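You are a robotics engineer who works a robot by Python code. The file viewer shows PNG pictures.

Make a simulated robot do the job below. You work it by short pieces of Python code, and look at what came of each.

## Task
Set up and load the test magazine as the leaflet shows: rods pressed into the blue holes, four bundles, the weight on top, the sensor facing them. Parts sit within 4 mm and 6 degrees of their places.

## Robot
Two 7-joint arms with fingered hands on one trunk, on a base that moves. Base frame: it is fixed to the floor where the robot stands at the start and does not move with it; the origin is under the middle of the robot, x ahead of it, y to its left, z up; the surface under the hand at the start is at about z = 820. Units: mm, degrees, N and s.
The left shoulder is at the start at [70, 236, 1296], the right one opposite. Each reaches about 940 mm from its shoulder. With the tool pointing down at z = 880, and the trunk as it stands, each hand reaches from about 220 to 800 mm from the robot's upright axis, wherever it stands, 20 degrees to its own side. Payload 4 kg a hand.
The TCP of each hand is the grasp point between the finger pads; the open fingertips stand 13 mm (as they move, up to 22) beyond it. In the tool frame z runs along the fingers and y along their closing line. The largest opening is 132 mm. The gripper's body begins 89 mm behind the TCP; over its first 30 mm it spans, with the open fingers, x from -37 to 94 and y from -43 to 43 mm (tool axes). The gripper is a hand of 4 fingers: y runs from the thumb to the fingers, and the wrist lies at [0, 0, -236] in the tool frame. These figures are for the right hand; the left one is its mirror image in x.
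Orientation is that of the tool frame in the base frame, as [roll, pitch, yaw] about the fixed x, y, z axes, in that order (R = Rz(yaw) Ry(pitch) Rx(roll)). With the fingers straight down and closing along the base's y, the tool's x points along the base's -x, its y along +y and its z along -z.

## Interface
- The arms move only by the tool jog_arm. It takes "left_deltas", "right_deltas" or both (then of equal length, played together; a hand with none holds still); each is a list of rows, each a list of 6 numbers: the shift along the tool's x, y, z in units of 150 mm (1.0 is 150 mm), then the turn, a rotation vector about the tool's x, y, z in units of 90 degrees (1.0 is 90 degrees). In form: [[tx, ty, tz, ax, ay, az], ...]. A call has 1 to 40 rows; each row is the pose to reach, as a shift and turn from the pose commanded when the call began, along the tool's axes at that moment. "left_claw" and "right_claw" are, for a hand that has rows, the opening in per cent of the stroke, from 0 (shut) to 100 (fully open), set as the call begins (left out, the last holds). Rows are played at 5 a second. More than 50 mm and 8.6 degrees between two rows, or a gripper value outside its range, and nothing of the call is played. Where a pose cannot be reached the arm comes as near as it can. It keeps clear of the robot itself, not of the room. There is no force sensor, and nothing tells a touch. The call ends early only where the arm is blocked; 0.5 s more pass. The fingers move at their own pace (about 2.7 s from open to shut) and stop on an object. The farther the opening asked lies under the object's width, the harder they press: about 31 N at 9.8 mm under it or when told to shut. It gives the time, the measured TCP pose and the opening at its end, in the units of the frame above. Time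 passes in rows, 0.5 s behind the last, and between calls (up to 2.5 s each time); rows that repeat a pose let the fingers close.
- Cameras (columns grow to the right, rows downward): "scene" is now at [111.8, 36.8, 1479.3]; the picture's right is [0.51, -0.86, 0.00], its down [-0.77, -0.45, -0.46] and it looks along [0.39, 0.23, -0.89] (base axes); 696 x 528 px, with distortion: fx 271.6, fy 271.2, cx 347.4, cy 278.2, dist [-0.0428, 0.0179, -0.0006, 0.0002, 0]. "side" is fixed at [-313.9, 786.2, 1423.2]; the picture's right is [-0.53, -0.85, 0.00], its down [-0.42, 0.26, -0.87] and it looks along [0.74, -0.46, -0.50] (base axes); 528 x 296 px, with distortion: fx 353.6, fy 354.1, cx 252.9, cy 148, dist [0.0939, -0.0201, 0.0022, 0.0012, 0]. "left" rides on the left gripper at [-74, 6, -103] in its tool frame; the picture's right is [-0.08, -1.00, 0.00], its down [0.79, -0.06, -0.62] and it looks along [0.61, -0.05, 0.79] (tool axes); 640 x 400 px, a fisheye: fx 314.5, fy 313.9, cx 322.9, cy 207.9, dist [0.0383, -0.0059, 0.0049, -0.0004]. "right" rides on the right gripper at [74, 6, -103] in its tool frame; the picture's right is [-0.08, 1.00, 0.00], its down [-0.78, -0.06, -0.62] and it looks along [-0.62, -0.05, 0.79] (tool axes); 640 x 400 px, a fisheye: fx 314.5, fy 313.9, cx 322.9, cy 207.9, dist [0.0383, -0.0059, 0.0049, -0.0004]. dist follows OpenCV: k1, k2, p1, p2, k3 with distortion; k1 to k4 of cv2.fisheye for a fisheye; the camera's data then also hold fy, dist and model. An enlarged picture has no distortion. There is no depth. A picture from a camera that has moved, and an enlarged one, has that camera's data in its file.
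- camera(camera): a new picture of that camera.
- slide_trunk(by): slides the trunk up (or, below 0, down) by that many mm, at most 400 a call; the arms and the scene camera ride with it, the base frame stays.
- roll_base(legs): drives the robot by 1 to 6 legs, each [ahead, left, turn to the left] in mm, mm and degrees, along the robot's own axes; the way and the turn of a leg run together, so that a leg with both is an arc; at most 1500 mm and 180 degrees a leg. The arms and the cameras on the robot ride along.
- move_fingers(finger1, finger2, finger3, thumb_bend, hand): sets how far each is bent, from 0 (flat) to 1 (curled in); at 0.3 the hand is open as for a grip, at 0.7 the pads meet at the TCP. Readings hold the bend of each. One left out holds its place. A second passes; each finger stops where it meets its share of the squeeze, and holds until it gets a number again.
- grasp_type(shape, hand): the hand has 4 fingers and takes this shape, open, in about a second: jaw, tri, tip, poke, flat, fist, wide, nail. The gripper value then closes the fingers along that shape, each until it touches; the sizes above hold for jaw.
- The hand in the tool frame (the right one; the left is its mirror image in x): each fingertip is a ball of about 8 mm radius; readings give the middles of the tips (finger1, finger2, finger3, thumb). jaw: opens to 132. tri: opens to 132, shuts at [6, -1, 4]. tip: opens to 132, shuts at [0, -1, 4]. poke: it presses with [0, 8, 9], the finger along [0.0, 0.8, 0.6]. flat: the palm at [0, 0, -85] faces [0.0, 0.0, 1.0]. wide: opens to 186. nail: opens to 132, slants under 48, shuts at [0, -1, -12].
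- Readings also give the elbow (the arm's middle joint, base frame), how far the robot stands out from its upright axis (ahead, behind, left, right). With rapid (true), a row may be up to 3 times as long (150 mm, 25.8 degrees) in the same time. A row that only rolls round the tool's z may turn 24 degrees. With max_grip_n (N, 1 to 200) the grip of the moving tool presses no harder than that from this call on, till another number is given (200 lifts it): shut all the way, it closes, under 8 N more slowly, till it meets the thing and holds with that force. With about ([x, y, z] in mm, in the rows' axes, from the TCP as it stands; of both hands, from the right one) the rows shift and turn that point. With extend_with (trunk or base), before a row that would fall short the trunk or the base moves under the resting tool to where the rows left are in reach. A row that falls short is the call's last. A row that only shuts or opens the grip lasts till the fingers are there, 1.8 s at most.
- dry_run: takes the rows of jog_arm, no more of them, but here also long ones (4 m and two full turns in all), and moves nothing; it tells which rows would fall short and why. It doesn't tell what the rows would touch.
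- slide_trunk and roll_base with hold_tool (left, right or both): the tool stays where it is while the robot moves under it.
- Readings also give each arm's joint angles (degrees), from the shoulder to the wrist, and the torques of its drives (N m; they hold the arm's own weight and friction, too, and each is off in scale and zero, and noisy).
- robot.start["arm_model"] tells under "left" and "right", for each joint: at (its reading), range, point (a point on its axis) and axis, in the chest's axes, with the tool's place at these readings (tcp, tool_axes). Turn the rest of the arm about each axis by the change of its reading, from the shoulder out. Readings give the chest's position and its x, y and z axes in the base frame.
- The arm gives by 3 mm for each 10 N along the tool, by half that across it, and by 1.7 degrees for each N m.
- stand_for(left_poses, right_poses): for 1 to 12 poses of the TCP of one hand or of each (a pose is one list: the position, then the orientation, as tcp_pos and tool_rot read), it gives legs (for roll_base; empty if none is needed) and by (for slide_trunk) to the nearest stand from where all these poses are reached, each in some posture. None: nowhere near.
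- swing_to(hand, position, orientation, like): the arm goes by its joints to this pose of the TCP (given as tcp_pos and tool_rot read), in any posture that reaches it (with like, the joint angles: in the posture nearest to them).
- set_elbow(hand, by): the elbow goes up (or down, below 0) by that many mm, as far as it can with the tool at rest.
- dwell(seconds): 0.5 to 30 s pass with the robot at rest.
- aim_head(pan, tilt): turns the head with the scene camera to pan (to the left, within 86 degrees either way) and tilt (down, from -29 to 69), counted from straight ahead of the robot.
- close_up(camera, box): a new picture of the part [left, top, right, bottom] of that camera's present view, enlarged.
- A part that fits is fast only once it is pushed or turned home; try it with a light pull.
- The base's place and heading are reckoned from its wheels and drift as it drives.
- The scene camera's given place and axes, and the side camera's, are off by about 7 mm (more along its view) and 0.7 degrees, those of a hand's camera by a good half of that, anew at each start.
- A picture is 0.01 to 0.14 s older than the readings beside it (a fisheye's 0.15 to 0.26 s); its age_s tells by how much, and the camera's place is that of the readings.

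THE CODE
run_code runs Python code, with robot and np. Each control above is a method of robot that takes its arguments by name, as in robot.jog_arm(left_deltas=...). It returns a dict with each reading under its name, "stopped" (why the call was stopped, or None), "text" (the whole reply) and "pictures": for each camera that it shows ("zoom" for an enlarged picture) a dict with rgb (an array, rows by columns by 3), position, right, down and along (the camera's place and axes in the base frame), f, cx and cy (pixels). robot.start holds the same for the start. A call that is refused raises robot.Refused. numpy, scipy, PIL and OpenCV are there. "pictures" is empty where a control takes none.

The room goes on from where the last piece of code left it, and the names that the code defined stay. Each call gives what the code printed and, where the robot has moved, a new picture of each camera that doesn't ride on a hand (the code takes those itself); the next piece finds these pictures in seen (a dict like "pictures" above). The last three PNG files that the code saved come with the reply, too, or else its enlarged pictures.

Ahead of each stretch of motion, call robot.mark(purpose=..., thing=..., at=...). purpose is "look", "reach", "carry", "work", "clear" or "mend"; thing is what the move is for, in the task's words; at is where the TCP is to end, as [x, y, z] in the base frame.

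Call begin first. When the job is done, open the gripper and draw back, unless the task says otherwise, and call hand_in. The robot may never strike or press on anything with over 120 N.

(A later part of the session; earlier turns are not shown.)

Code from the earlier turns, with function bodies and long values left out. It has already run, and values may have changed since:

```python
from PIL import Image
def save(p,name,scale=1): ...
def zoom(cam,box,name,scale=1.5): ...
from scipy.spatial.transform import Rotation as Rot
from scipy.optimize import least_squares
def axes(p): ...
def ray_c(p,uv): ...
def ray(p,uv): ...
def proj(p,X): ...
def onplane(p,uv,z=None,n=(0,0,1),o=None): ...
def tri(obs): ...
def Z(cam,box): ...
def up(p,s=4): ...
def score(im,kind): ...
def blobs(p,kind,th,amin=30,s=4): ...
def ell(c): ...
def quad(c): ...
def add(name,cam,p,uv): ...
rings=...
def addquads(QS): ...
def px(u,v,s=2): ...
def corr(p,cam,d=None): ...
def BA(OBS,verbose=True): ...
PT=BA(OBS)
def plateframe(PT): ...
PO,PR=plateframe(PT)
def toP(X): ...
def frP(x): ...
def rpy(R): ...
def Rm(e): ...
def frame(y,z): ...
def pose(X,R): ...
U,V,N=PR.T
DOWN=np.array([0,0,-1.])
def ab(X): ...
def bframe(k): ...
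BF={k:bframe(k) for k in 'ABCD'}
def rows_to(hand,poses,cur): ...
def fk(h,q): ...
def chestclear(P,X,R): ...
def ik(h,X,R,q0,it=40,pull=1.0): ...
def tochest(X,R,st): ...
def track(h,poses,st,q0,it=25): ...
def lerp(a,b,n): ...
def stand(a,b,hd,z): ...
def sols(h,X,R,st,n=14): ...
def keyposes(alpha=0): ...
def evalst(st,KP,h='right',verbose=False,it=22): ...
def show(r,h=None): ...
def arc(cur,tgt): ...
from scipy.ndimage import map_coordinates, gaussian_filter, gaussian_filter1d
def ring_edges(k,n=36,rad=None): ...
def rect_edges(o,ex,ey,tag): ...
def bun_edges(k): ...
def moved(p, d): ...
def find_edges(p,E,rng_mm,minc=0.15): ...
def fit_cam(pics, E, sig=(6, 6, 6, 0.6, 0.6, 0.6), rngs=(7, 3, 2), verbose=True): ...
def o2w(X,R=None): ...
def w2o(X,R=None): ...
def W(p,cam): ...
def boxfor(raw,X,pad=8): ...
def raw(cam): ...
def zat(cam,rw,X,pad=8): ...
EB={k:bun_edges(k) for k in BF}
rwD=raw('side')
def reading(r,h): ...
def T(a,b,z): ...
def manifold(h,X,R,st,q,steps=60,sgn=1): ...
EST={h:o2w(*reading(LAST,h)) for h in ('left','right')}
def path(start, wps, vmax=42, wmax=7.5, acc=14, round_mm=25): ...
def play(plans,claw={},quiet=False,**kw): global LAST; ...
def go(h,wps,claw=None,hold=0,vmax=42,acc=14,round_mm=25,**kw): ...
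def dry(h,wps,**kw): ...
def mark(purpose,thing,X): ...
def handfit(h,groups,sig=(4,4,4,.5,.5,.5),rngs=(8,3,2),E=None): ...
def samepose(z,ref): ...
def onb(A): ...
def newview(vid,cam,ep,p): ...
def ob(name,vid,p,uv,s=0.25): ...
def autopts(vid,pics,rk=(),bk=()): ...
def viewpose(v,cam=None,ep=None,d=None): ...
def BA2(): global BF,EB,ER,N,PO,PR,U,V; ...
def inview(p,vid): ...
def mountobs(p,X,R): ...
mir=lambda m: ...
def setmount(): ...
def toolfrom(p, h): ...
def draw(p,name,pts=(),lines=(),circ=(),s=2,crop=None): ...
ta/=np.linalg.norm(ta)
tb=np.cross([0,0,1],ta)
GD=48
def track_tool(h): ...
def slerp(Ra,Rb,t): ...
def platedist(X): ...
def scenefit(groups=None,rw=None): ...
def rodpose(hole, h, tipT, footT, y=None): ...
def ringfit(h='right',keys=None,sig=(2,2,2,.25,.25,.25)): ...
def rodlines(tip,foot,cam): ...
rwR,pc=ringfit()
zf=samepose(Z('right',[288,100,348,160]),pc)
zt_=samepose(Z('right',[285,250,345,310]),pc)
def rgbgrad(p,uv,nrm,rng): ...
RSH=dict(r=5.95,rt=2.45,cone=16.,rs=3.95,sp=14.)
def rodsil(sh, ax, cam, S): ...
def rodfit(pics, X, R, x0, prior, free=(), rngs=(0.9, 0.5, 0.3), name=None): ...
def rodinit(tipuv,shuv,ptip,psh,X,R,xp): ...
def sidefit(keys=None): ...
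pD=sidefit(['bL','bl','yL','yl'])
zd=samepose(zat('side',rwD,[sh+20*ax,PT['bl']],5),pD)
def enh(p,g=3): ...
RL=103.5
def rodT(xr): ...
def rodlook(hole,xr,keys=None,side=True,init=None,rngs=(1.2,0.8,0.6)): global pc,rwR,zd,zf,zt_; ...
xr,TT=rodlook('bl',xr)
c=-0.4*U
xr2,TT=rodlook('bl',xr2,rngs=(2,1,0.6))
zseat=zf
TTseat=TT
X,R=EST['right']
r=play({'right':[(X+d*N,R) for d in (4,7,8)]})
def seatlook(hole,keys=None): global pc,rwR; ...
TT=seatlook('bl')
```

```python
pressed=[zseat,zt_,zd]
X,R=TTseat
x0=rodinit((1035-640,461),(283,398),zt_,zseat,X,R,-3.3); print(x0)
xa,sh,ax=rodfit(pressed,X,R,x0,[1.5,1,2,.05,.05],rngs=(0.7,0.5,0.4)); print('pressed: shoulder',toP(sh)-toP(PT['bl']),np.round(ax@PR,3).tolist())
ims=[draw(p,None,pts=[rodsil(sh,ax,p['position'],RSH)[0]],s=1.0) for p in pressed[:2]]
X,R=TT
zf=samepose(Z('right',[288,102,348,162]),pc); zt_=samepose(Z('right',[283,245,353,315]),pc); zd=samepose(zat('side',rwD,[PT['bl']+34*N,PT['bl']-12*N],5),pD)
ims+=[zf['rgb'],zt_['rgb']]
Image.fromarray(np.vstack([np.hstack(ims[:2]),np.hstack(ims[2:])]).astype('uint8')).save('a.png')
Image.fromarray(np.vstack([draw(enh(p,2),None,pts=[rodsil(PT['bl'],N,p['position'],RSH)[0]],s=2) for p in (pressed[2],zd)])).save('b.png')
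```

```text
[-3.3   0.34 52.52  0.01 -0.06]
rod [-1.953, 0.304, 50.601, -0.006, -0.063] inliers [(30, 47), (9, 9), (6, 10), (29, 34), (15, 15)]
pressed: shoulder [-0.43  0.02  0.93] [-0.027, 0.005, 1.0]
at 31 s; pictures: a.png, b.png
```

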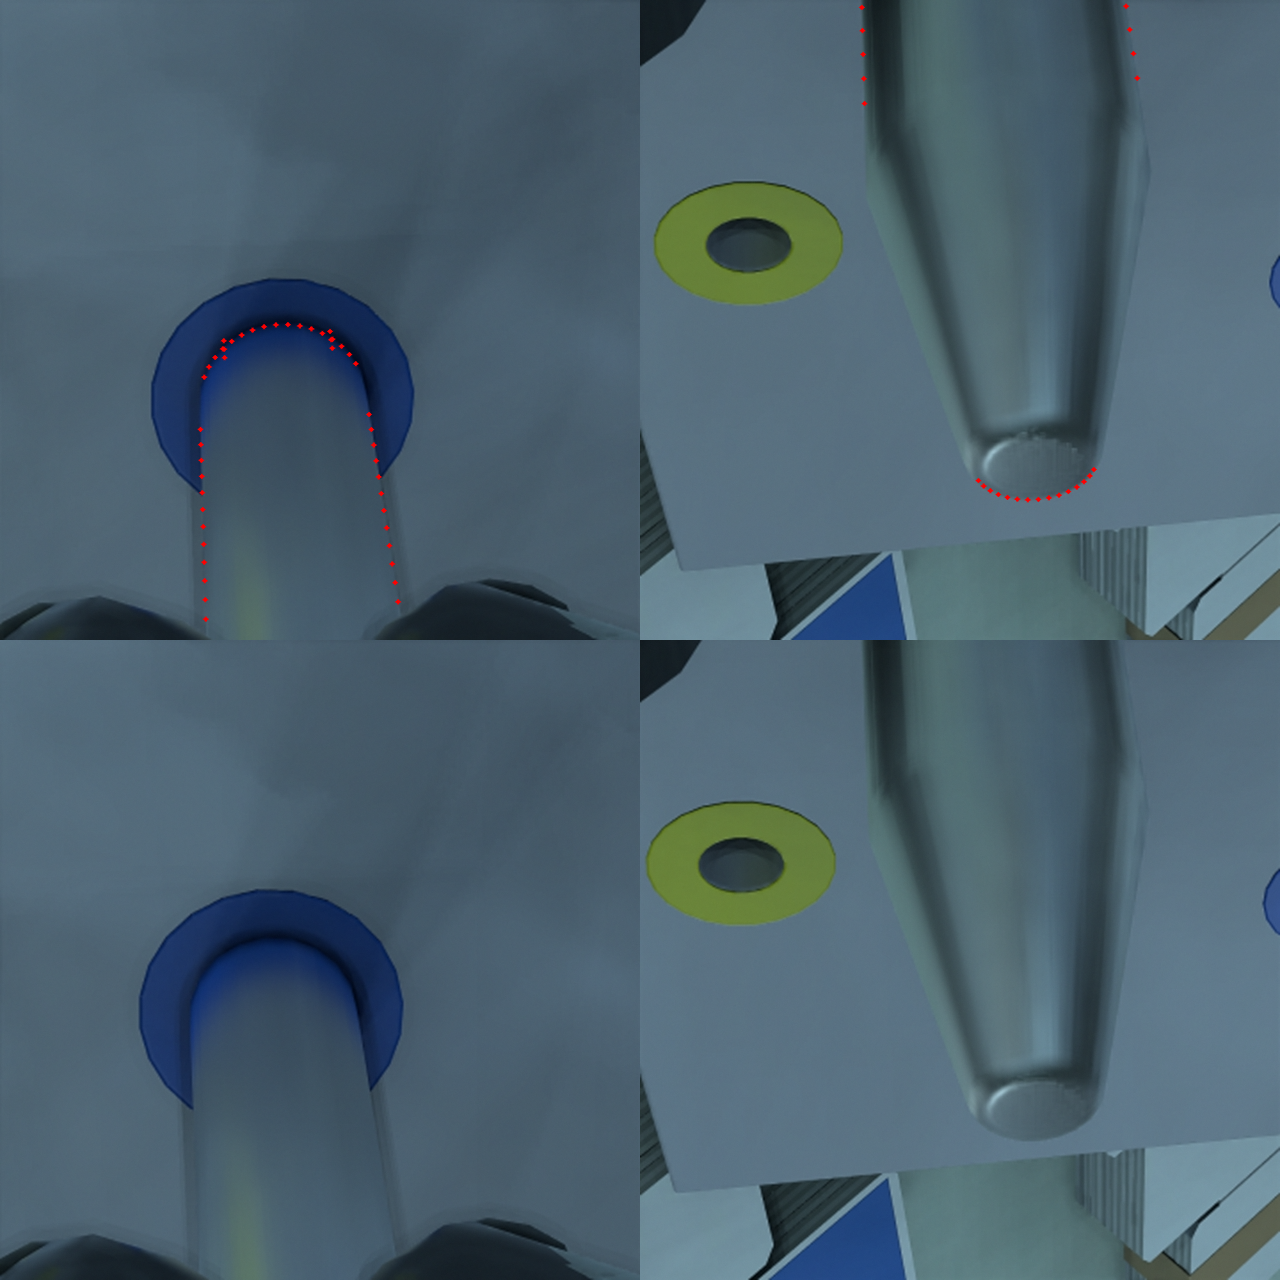

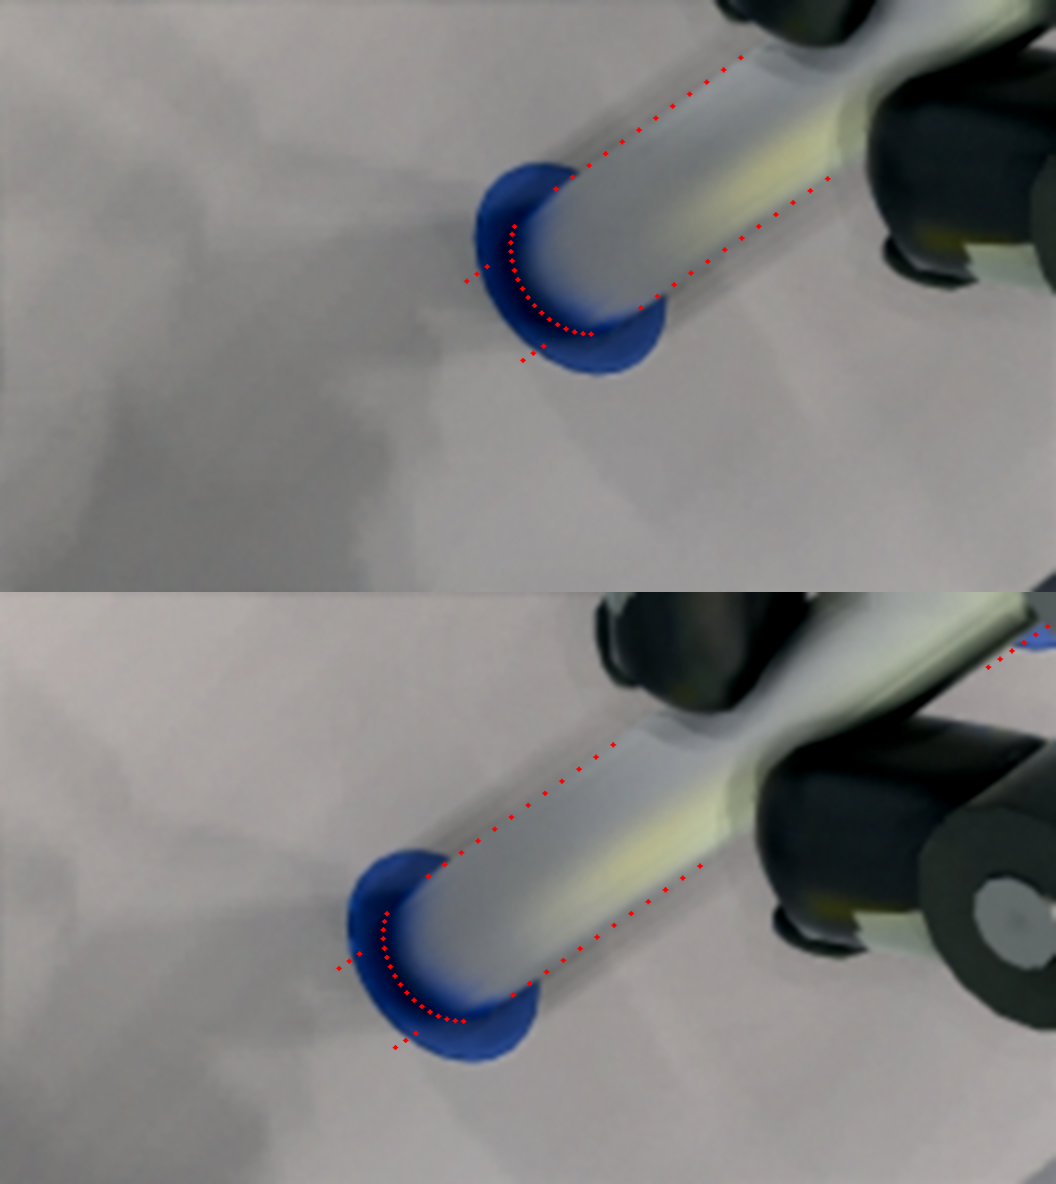

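```python
X,R=TT
x0=rodinit((1040-640,1105-640),(274,1012-640),zt_,zf,X,R,-2.0)
xb,sh,ax=rodfit([zf,zt_,zd],X,R,x0,[1.5,1,2,.05,.05],rngs=(0.7,0.5,0.4)); print('pulled: shoulder',toP(sh)-toP(PT['bl']),np.round(ax@PR,3).tolist())
def state(hole,xr,keys=None,name='a.png'):
    global zf,zt_,zd,rwR,pc
    rwR,pc=ringfit(keys=keys); X,R=toolfrom(pc,'right'); E=EST['right']; print('tool-est',E[1].T@(X-E[0]),'tool',toP(X)-toP(PT[hole]))
    zf=samepose(Z('right',[288,105,348,165]),pc); zt_=samepose(Z('right',[278,240,368,330]),pc); zd=samepose(zat('side',rwD,[PT[hole]+34*N,PT[hole]-12*N],5),pD)
    im=np.hstack([draw(p,None,pts=[rodsil(PT[hole],N,p['position'],RSH)[0]],s=1.0) for p in (zf,zt_)])
    b=draw(enh(zd,2),None,pts=[rodsil(PT[hole],N,zd['position'],RSH)[0]],s=im.shape[1]/zd['rgb'].shape[1]); Image.fromarray(np.vstack([im,b[:,:im.shape[1]]])).save(name)
    return X,R
X,R=EST['right']
r=play({'right':[(X-d*N+0.5*U*min(1,d/8),R) for d in (4,8,11,13,14.5)]}); print(r['right_fingertips'],r['right_joint torques'])
TT=state('bl',xb)
```

```text
rod [-1.555, 0.066, 51.18, 0.021, -0.068] inliers [(28, 47), (5, 14), (5, 10), (29, 34), (15, 15)]
pulled: shoulder [-0.2   0.17  0.99] [-0.003, 0.011, 1.0]
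right rows 5 stopped None meas-est(tool) [  2.67  -0.91 -10.64] [-0.13  0.28  0.24] gap 9.7 q [ 40.  21. -89. 105. -43. -94. 141.] chest z 1444.2
[[23.2, 87.2, -0.3], [-0.5, 10.0, 3.7], [-23.0, 86.3, 0.1], [0.6, -11.3, 1.0]] [15.67, 4.92, 5.22, -1.23, 0.92, 0.34, -0.1]
fit [ 0.54 -1.89  0.89 -0.2  -0.09  0.06] med 0.1 {'bL': 36, 'bR': 87, 'bl': 26, 'yR': 72, 'yl': 36, 'yr': 58}
tool-est [  1.91  -0.89 -10.4 ] tool [-3.47 -1.22 50.12]
at 33 s; pictures: scene, side, a.png
```

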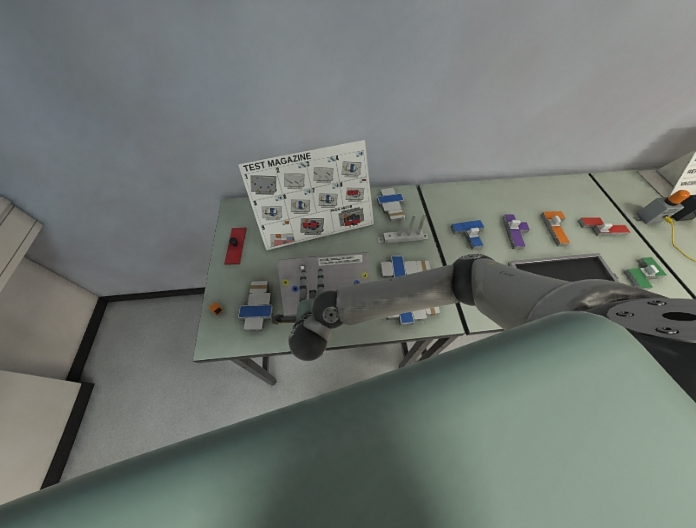

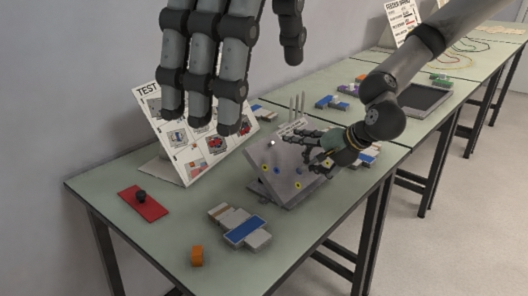

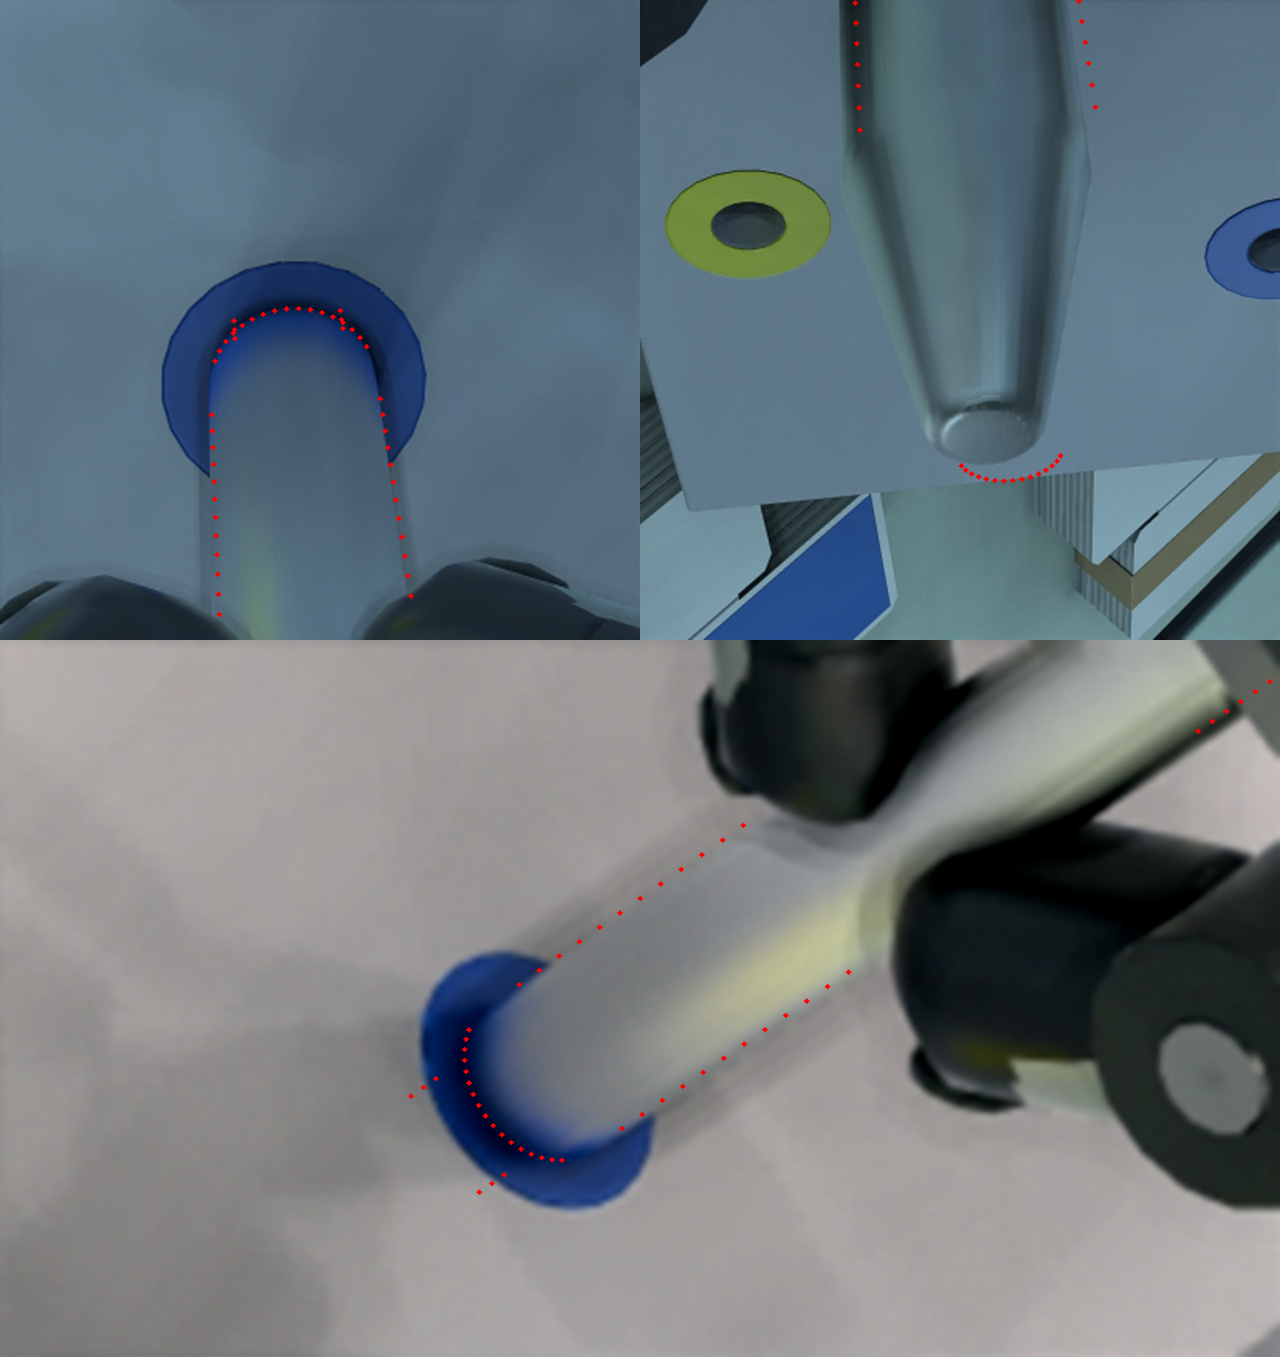

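```python
X,R=EST['right']
r=play({'right':[(X+d*N-0.5*U*min(1,d/8),R) for d in (5,10,13,15)]}); print(r['right_fingertips'],r['right_joint torques'])
TT=state('bl',xb)
```

```text
right rows 4 stopped None meas-est(tool) [1.56 0.89 2.06] [0.07 0.13 0.1 ] gap 10.2 q [ 38.  21. -87. 106. -42. -96. 139.] chest z 1443.4
[[23.2, 87.2, -0.3], [-0.5, 10.0, 3.7], [-23.0, 86.3, 0.1], [0.6, -11.3, 1.0]] [15.2, -1.24, 5.82, 8.5, 0.76, -0.95, -0.19]
fit [-0.82 -0.67  0.1  -0.09 -0.22  0.01] med 0.1 {'bL': 36, 'bR': 85, 'bl': 26, 'yR': 72, 'yl': 36, 'yr': 60}
tool-est [ 0.91 -0.8   3.07] tool [-2.67 -0.36 51.7 ]
at 34 s; pictures: scene, side, a.png
```

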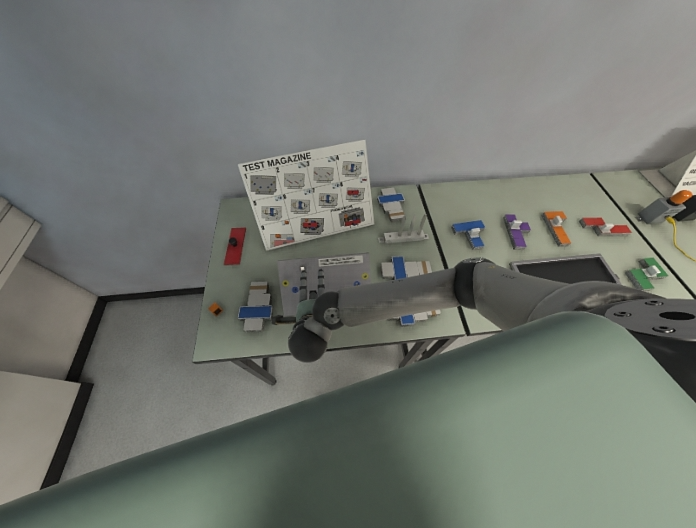

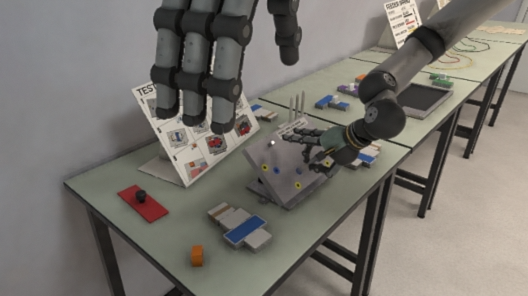

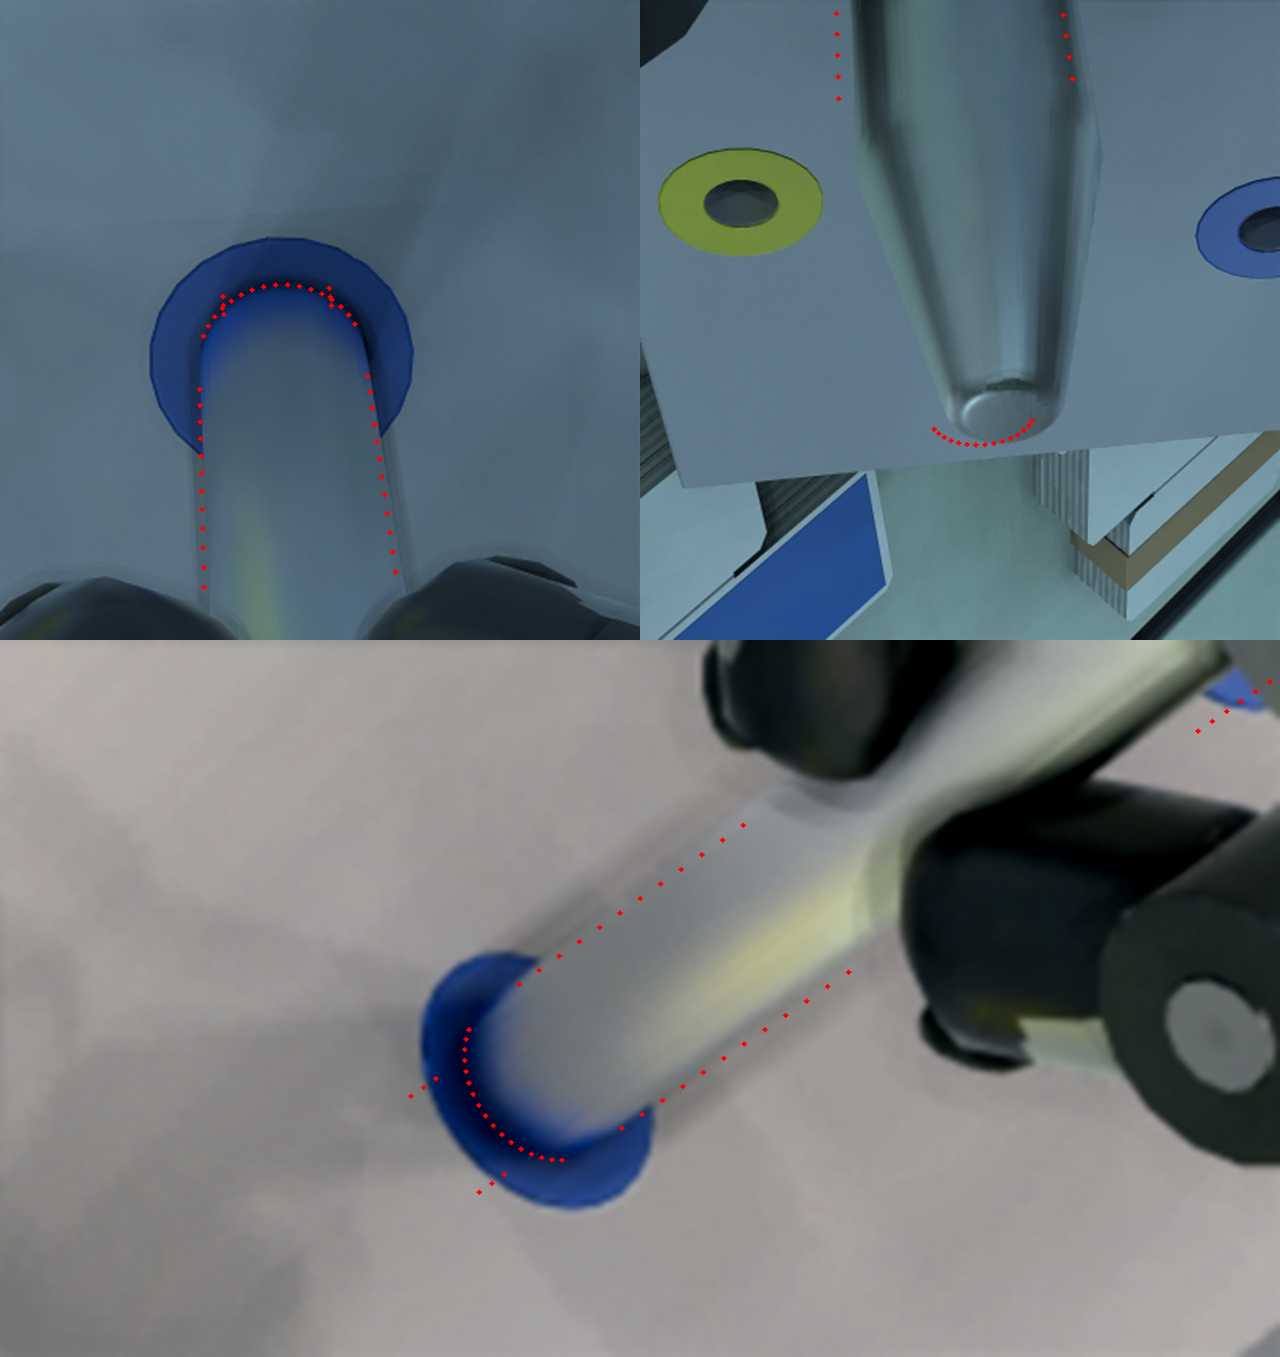

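```python
Rrod=frame(ta,DOWN)
X,R=EST['right']; EST['right']=(X,R)
mark('clear','rod',X+U*60+N*30)
r=play({'right':[(X-3*N,R)]*3},{'right':32})
def torack(i,lift=25):
    X,R=EST['right']; G=PT[f'tip{i}']-[0,0,GD+1]; p=toP(X)
    return [(X+U*45+N*lift*0.6,R),(frP([175,60,105]),slerp(R,Rrod,0.35)),(G+45*tb-25*ta+[0,0,55],Rrod),(G+8*tb+[0,0,8],Rrod,25),(G,Rrod,12)]
wp=torack(1); dry('right',wp)
mark('reach','rod',wp[-1][0])
r=go('right',wp,hold=2)
def gradimg(p):
    if '_g' not in p:
        im=gaussian_filter(p['rgb'].astype(float),(1.5,1.5,0)); p['_g']=(np.gradient(im,axis=1),np.gradient(im,axis=0))
    return p['_g']
def silscore(pics,sh,ax,groups=(0,1,3,4)):
    s=0
    for p in pics:
        P,D,G=rodsil(sh,ax,p['position'],RSH); k=np.isin(G,groups); P,D,G=P[k],D[k],G[k]; uv=proj(p,P)
        t=proj(p,P+0.2*np.where((G<3)[:,None],ax,np.cross(ax,D)))-uv; t/=np.linalg.norm(t,axis=1)[:,None]
        H,Wd=p['rgb'].shape[:2]; k=(uv.min(1)>1)&(uv[:,0]<Wd-2)&(uv[:,1]<H-2); gx,gy=gradimg(p); i=np.round(uv[k]).astype(int)
        g=np.linalg.norm(-t[k,1,None]*gx[i[:,1],i[:,0]]+t[k,0,None]*gy[i[:,1],i[:,0]],axis=1); s+=np.minimum(g,3).sum()
    return s
def racklook(i):
    global rwR,zr
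    rwR,p,(X,R)=track_tool('right'); zr=W(Z('right',[235,105,405,335]),'right')
    sh=PT[f'tip{i}']-[0,0,RL]; up_=np.array([0,0,1.]); best=np.zeros(3)
    for rg,stp in ((3.5,0.5),(0.5,0.17)):
        g=np.arange(-rg,rg+.01,stp); c=[best+[a,b,d] for a in g for b in g for d in g]
        best=max(c,key=lambda d:silscore([zr],sh+R@d,up_))
    X2=X-R@best; print('shift',best,'rod tip in tool',R.T@(PT[f'tip{i}']-X2))
    draw(zr,'a.png',pts=[rodsil(sh+R@best,up_,zr['position'],RSH)[0]],s=1.8); return X2,R
TT=racklook(1)
```

```text
right rows 3 stopped None meas-est(tool) [ 1.38 -0.58 -0.01] [ 0.07  0.06 -0.11] gap 25.2 q [ 38.  21. -88. 106. -42. -95. 139.] chest z 1444.4
17 every row is in reach
right rows 19 stopped None meas-est(tool) [0.18 0.47 2.46] [0.1  0.5  0.23] gap 43.6 q [ 44.  12.  11.  35.  -7. -80.   3.] chest z 1444.3
cam-tool minus est (tool axes) [-0.1   0.26  3.09] [0.06 0.41 0.16]
shift [-3.49  0.18  2.17] rod tip in tool [ -3.01  -0.13 -49.91]
at 40 s; pictures: scene, side, a.png
```

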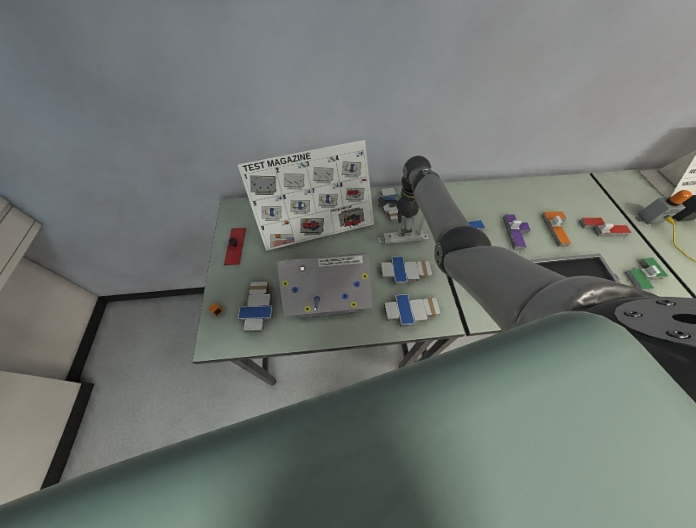

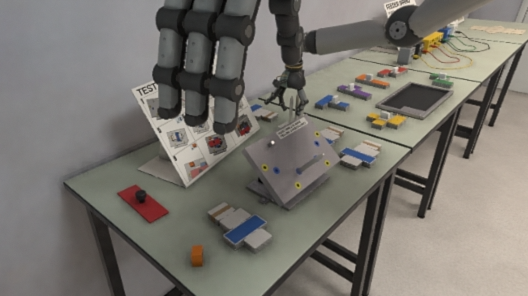

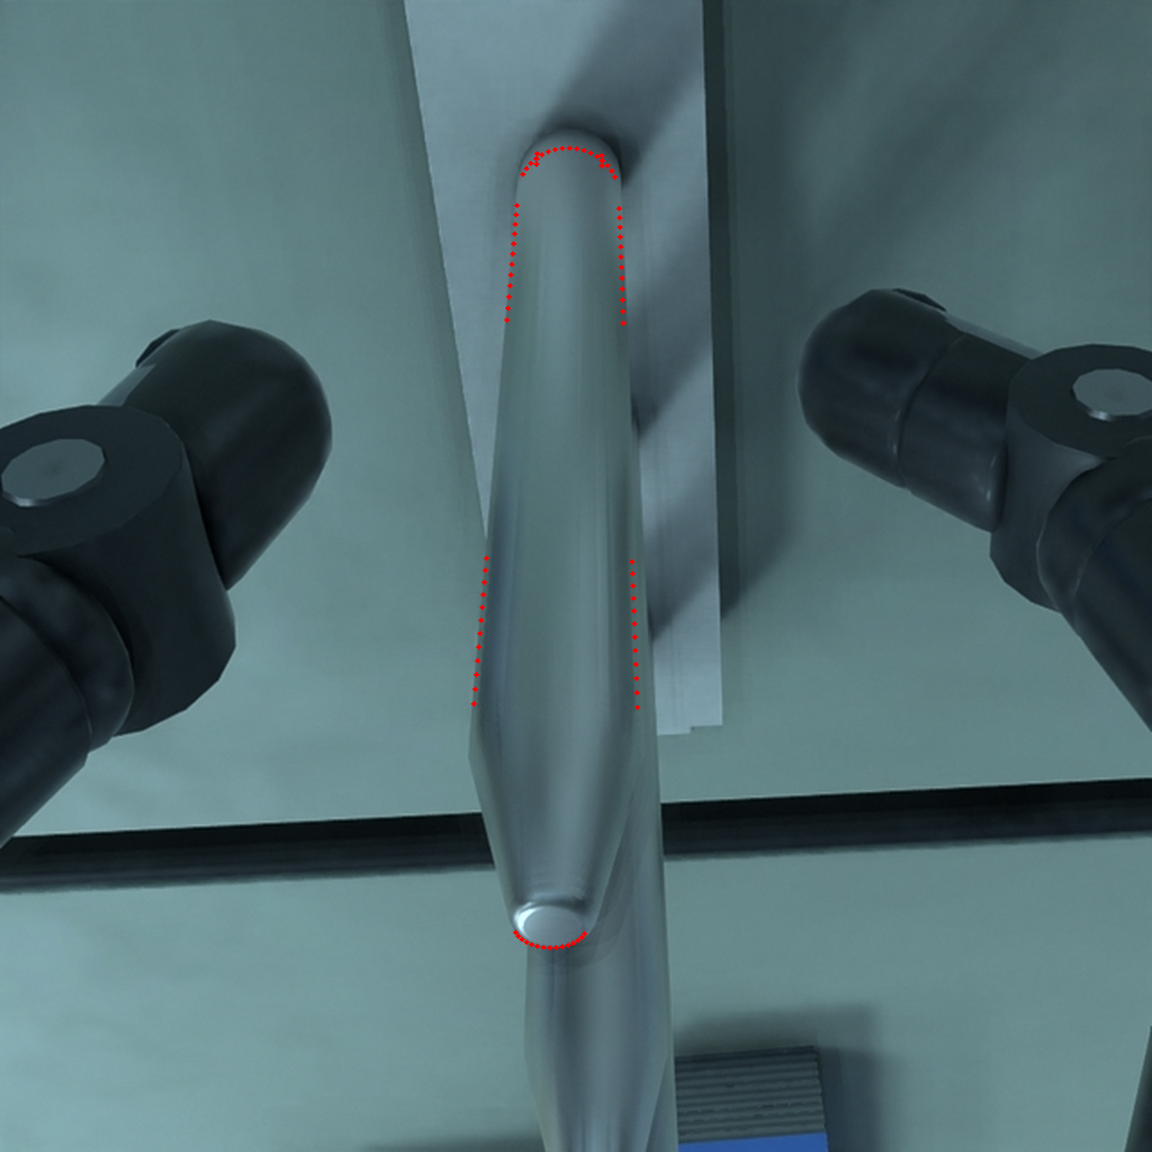

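```python
def rackpts(i,apex,tipfar,s=1.8):
    p=W(rwR,'right'); X,R=toolfrom(p,'right'); sh=PT[f'tip{i}']-[0,0,RL]; up_=np.array([0,0,1.])
    def f(d):
        P,D,G=rodsil(sh+R@d,up_,zr['position'],RSH); return np.r_[proj(zr,P[G==3][8])[0]-px(*apex,s),proj(zr,P[G==4][7])[0]-px(*tipfar,s)]
    o=least_squares(f,np.zeros(3)); X2=X-R@o.x; print('shift',o.x,o.fun,'rod middle in tool',R.T@(PT[f'tip{i}']-[0,0,55]-X2)); return X2,R
TT=rackpts(1,(570,128),(552,948))
print('est',EST['right'][1].T@(TT[0]-EST['right'][0]))
zh=W(Z('right',[275,20,355,110]),'right'); q=dict(zh); q['position']=zh['position']+TT[0]-toolfrom(zh,'right')[0]
draw(q,'a.png',pts=[[PT['hole0'],PT['rkF'],PT['rkB'],PT['scr0']]],s=1.2);
```

```text
shift [-0.04  0.67 -0.34] [ 0.41  0.01 -0.19 -0.  ] rod middle in tool [0.04 0.42 2.57]
est [-0.06 -0.42  3.43]
at 40 s; pictures: a.png
```

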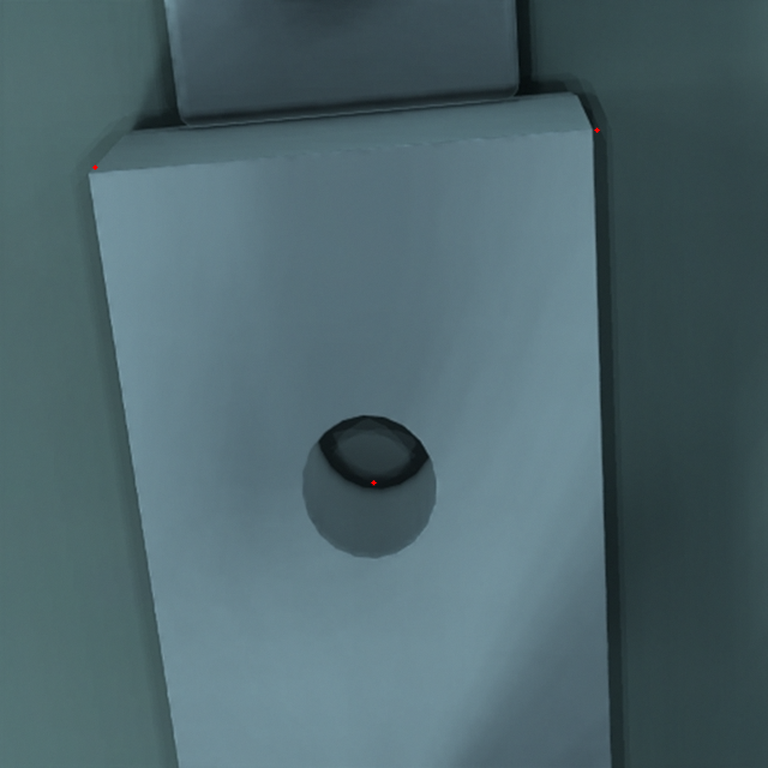

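```python
def grip(h,val=0,**kw):
    return play({h:[EST[h]]},{h:val},**kw)
def carryrod(hole,xr,via=None):
    X,R=EST['right']; Xh,Rh=rodpose(hole,8,*rodT(xr))
    wp=[(X+[0,0,20],R,9),(X+[0,0,50]+4*tb-8*ta,R,30),(frP([175,70,118]),slerp(R,Rh,0.75))]+(via(Xh,Rh) if via else [(Xh+N*16+U*35,Rh)])+[(Xh,Rh,20)]
    return wp
r=grip('right'); print(r['right_fingertips'],r['clock'])
if r['right_finger_gap']>10.5: r=robot.dwell(seconds=0.5); print(r['right_finger_gap'])
EST['right']=(TT[0]+[0,0,1.0],TT[1])
xr=np.array([0,0,51.3,0,-0.05]); wp=carryrod('br',xr); dry('right',wp)
mark('carry','rod',wp[-1][0]-22*N)
r=go('right',wp,hold=2)
def hoverpics(hole,keys=None):
    global zf,zt_,zd,rwR,pc,TT
    rwR,pc=ringfit(keys=keys); TT=X,R=toolfrom(pc,'right'); E=EST['right']; print('tool-est',E[1].T@(X-E[0]),np.degrees(Rot.from_matrix(E[1].T@R).as_rotvec()))
    zf=samepose(Z('right',[288,102,348,162]),pc); zt_=samepose(Z('right',[275,240,365,330]),pc)
    zd=samepose(zat('side',rwD,[PT[hole]+44*N,PT[hole]-6*N],5),pD)
    im=np.hstack([zf['rgb'],zt_['rgb']]); b=draw(enh(zd,2),None,s=1280/528); Image.fromarray(np.vstack([im,b[:,:1280]]).astype('uint8')).save('a.png')
hoverpics('br')
```

```text
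right rows 1 stopped None meas-est(tool) [0.46 0.24 2.27] [0.1  0.5  0.23] gap 11.4 q [ 44.  12.  11.  35.  -7. -80.   3.] chest z 1444.3
[[22.8, 94.1, -5.0], [0.8, 10.8, 4.7], [-22.9, 93.9, -5.1], [-0.4, -11.7, 1.6]] 42.3
10.2
17 every row is in reach
right rows 19 stopped None meas-est(tool) [ 1.32 -1.43  0.02] [ 0.22 -0.17 -0.38] gap 10.2 q [ 42.  36. -94. 120. -39. -93. 141.] chest z 1444.9
fit [-0.75  0.03  0.77 -0.05 -0.09 -0.03] med 0.06 {'bR': 30, 'br': 34, 'yr': 39}
tool-est [ 0.86 -2.15 -1.03] [ 0.15 -0.13 -0.32]
at 48 s; pictures: scene, side, a.png
```

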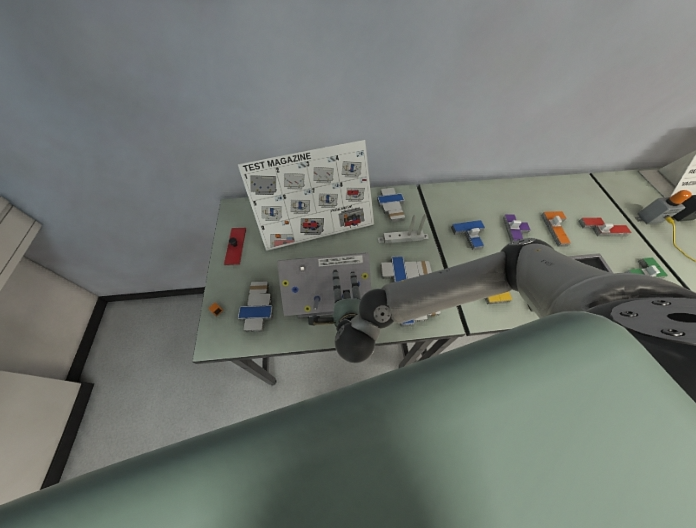

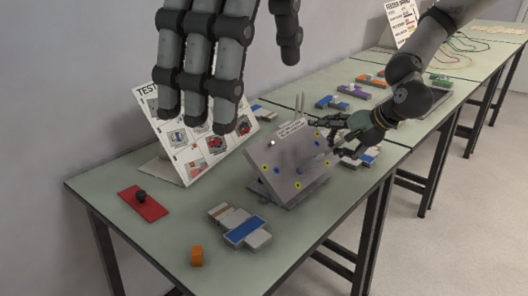

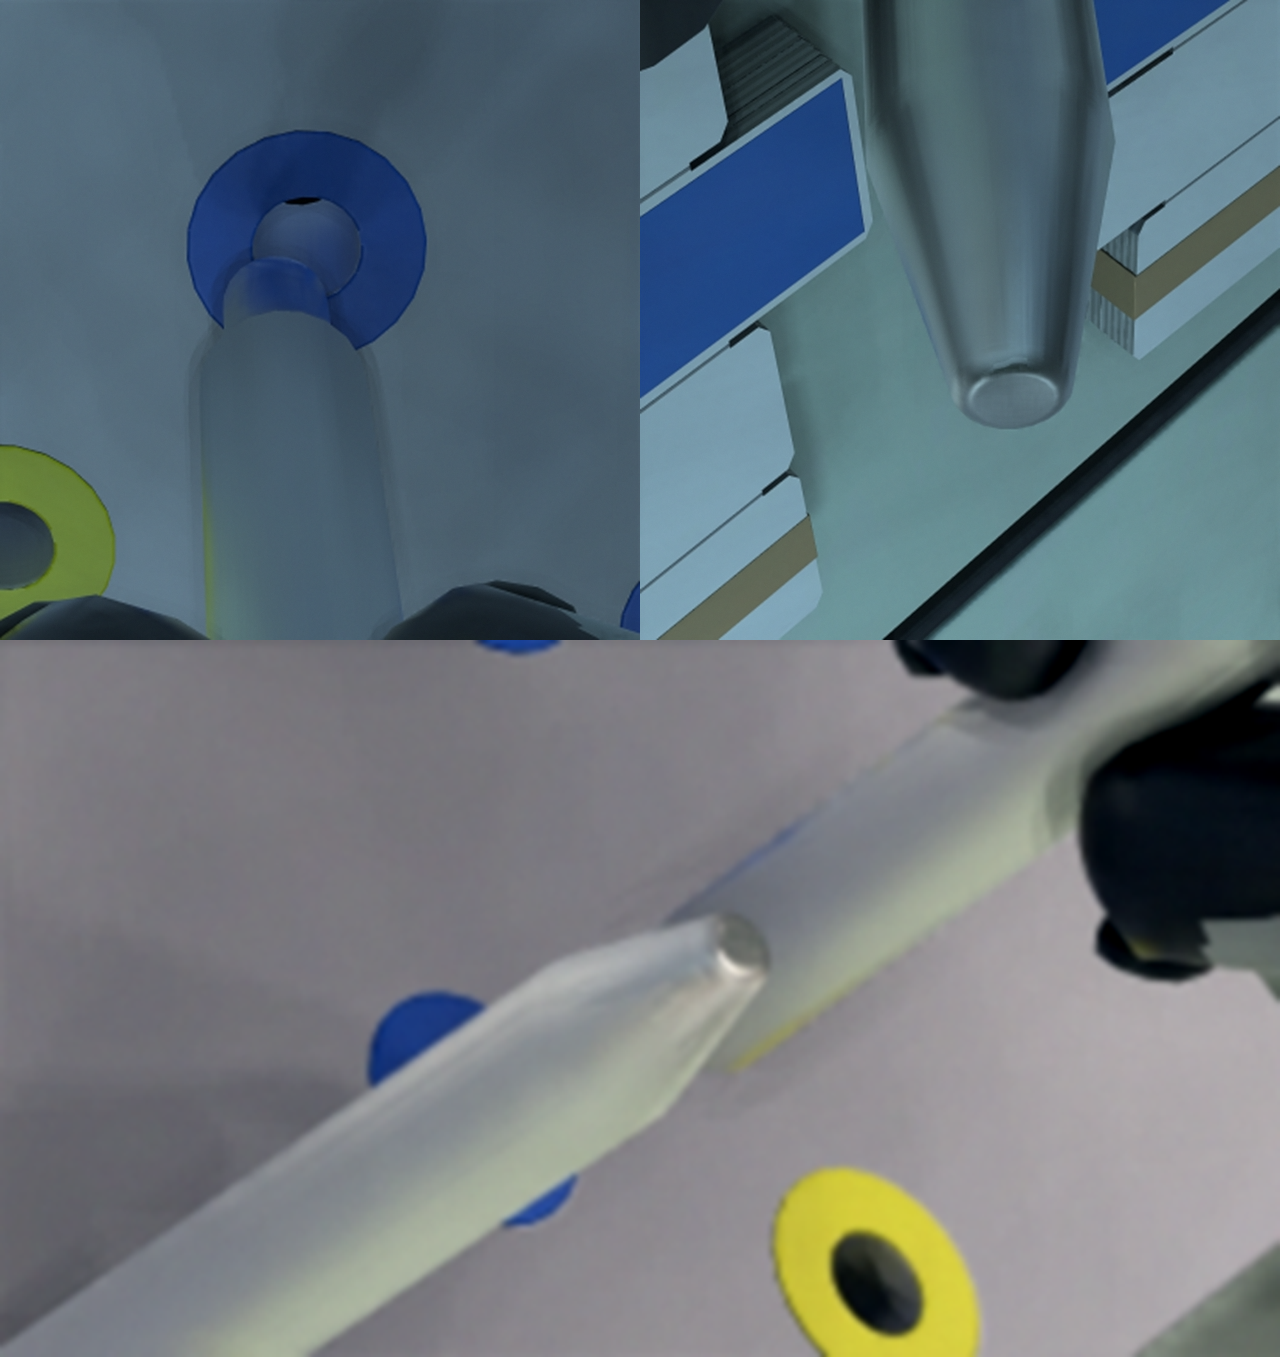

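```python
def ringfit(h='right',keys=None,sig=(2,2,2,.2,.2,.2),extra=''):
    rw=raw(h); p=W(rw,h); H,Wd=rw['rgb'].shape[:2]; zs=[];Es=[]
    for k in list(keys or rings)+list(extra):
        c=PT[k] if k in rings else BF[k][0]; uv=proj(p,c)[0]
        if (c-p['position'])@p['along']>30 and 10<uv[0]<Wd-10 and 10<uv[1]<H-10:
            e=ring_edges(k) if k in rings else EB[k]; Es+=e; zs.append(W(zat(h,rw,[x[0] for x in e],14 if k in rings else 5),h))
    d=fit_cam(zs,Es,sig=sig,rngs=(5,2.5,1.6)); return rw,moved(p,d)
def hoverfit(hole,tipuv,shuv,xp,zp,side=False):
    X,R=TT; x0=rodinit(tipuv,shuv,zt_,zf,X,R,xp); x0[2]=(x0[2]+zp)/2 if False else x0[2]; print('init',x0)
    xr,sh,ax=rodfit([zf,zt_]+([zd] if side else []),X,R,x0,[0.5,1,2,.05,.05],rngs=(0.8,0.5,0.4),name=None)
    print('shoulder',toP(sh)-toP(PT[hole]),'foot',toP(sh-14*ax)-toP(PT[hole]),'axis',np.round(ax@PR,3).tolist())
    Image.fromarray(np.hstack([draw(p,None,pts=[rodsil(sh,ax,p['position'],RSH)[0],[sh-ax*14]],s=1.0) for p in (zf,zt_)])).save('a.png'); return xr,sh,ax
xr,sh,ax=hoverfit('br',(1012-640,396),(283,385),0,51.3)
_,pc2=ringfit(extra='AB'); print(pc2['position']-pc['position'])
pc=pc2; TT=toolfrom(pc,'right'); zf=samepose(zf,pc); zt_=samepose(zt_,pc); xr,sh,ax=hoverfit('br',(1012-640,396),(283,385),0,51.3)
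rwS,pS=scenefit([sum([ring_edges(k) for k in ('yL','bL','yl','yR')],[]),EB['D'],EB['B']])
zs_=samepose(zat('scene',rwS,[sh+100*ax,PT['br']],8),pS[0]); draw(zs_,'b.png',pts=[rodsil(sh,ax,zs_['position'],RSH)[0]],s=1.5)
draw(enh(zd,2),'c.png',pts=[rodsil(sh,ax,zd['position'],RSH)[0]],s=2);
```

```text
init [ 0.    0.42 49.69 -0.01 -0.06]
rod [-0.767, 0.424, 50.153, -0.006, -0.063] inliers [(24, 24), (6, 7), (3, 5), (13, 16), (15, 15)]
shoulder [ 0.29 -2.5  24.06] foot [ 0.41 -2.72 10.06] axis [-0.008, 0.016, 1.0]
fit [-0.34  0.12  0.66 -0.09 -0.03 -0.07] med 0.09 {'A': 44, 'B': 23, 'bR': 30, 'br': 34, 'yr': 39}
[ 0.41  0.09 -0.12]
init [ 0.    0.42 49.69 -0.01 -0.06]
rod [-0.767, 0.424, 50.153, -0.006, -0.063] inliers [(24, 24), (6, 7), (3, 5), (13, 16), (15, 15)]
shoulder [ 0.44 -2.46 23.76] foot [ 0.57 -2.7   9.76] axis [-0.009, 0.017, 1.0]
fit [-0.2  -0.54 -0.48  0.05 -0.01  0.01] med 0.07 {'B': 37, 'D': 44, 'bL': 36, 'yL': 36, 'yR': 36, 'yl': 36}
at 48 s; pictures: a.png, b.png, c.png
```

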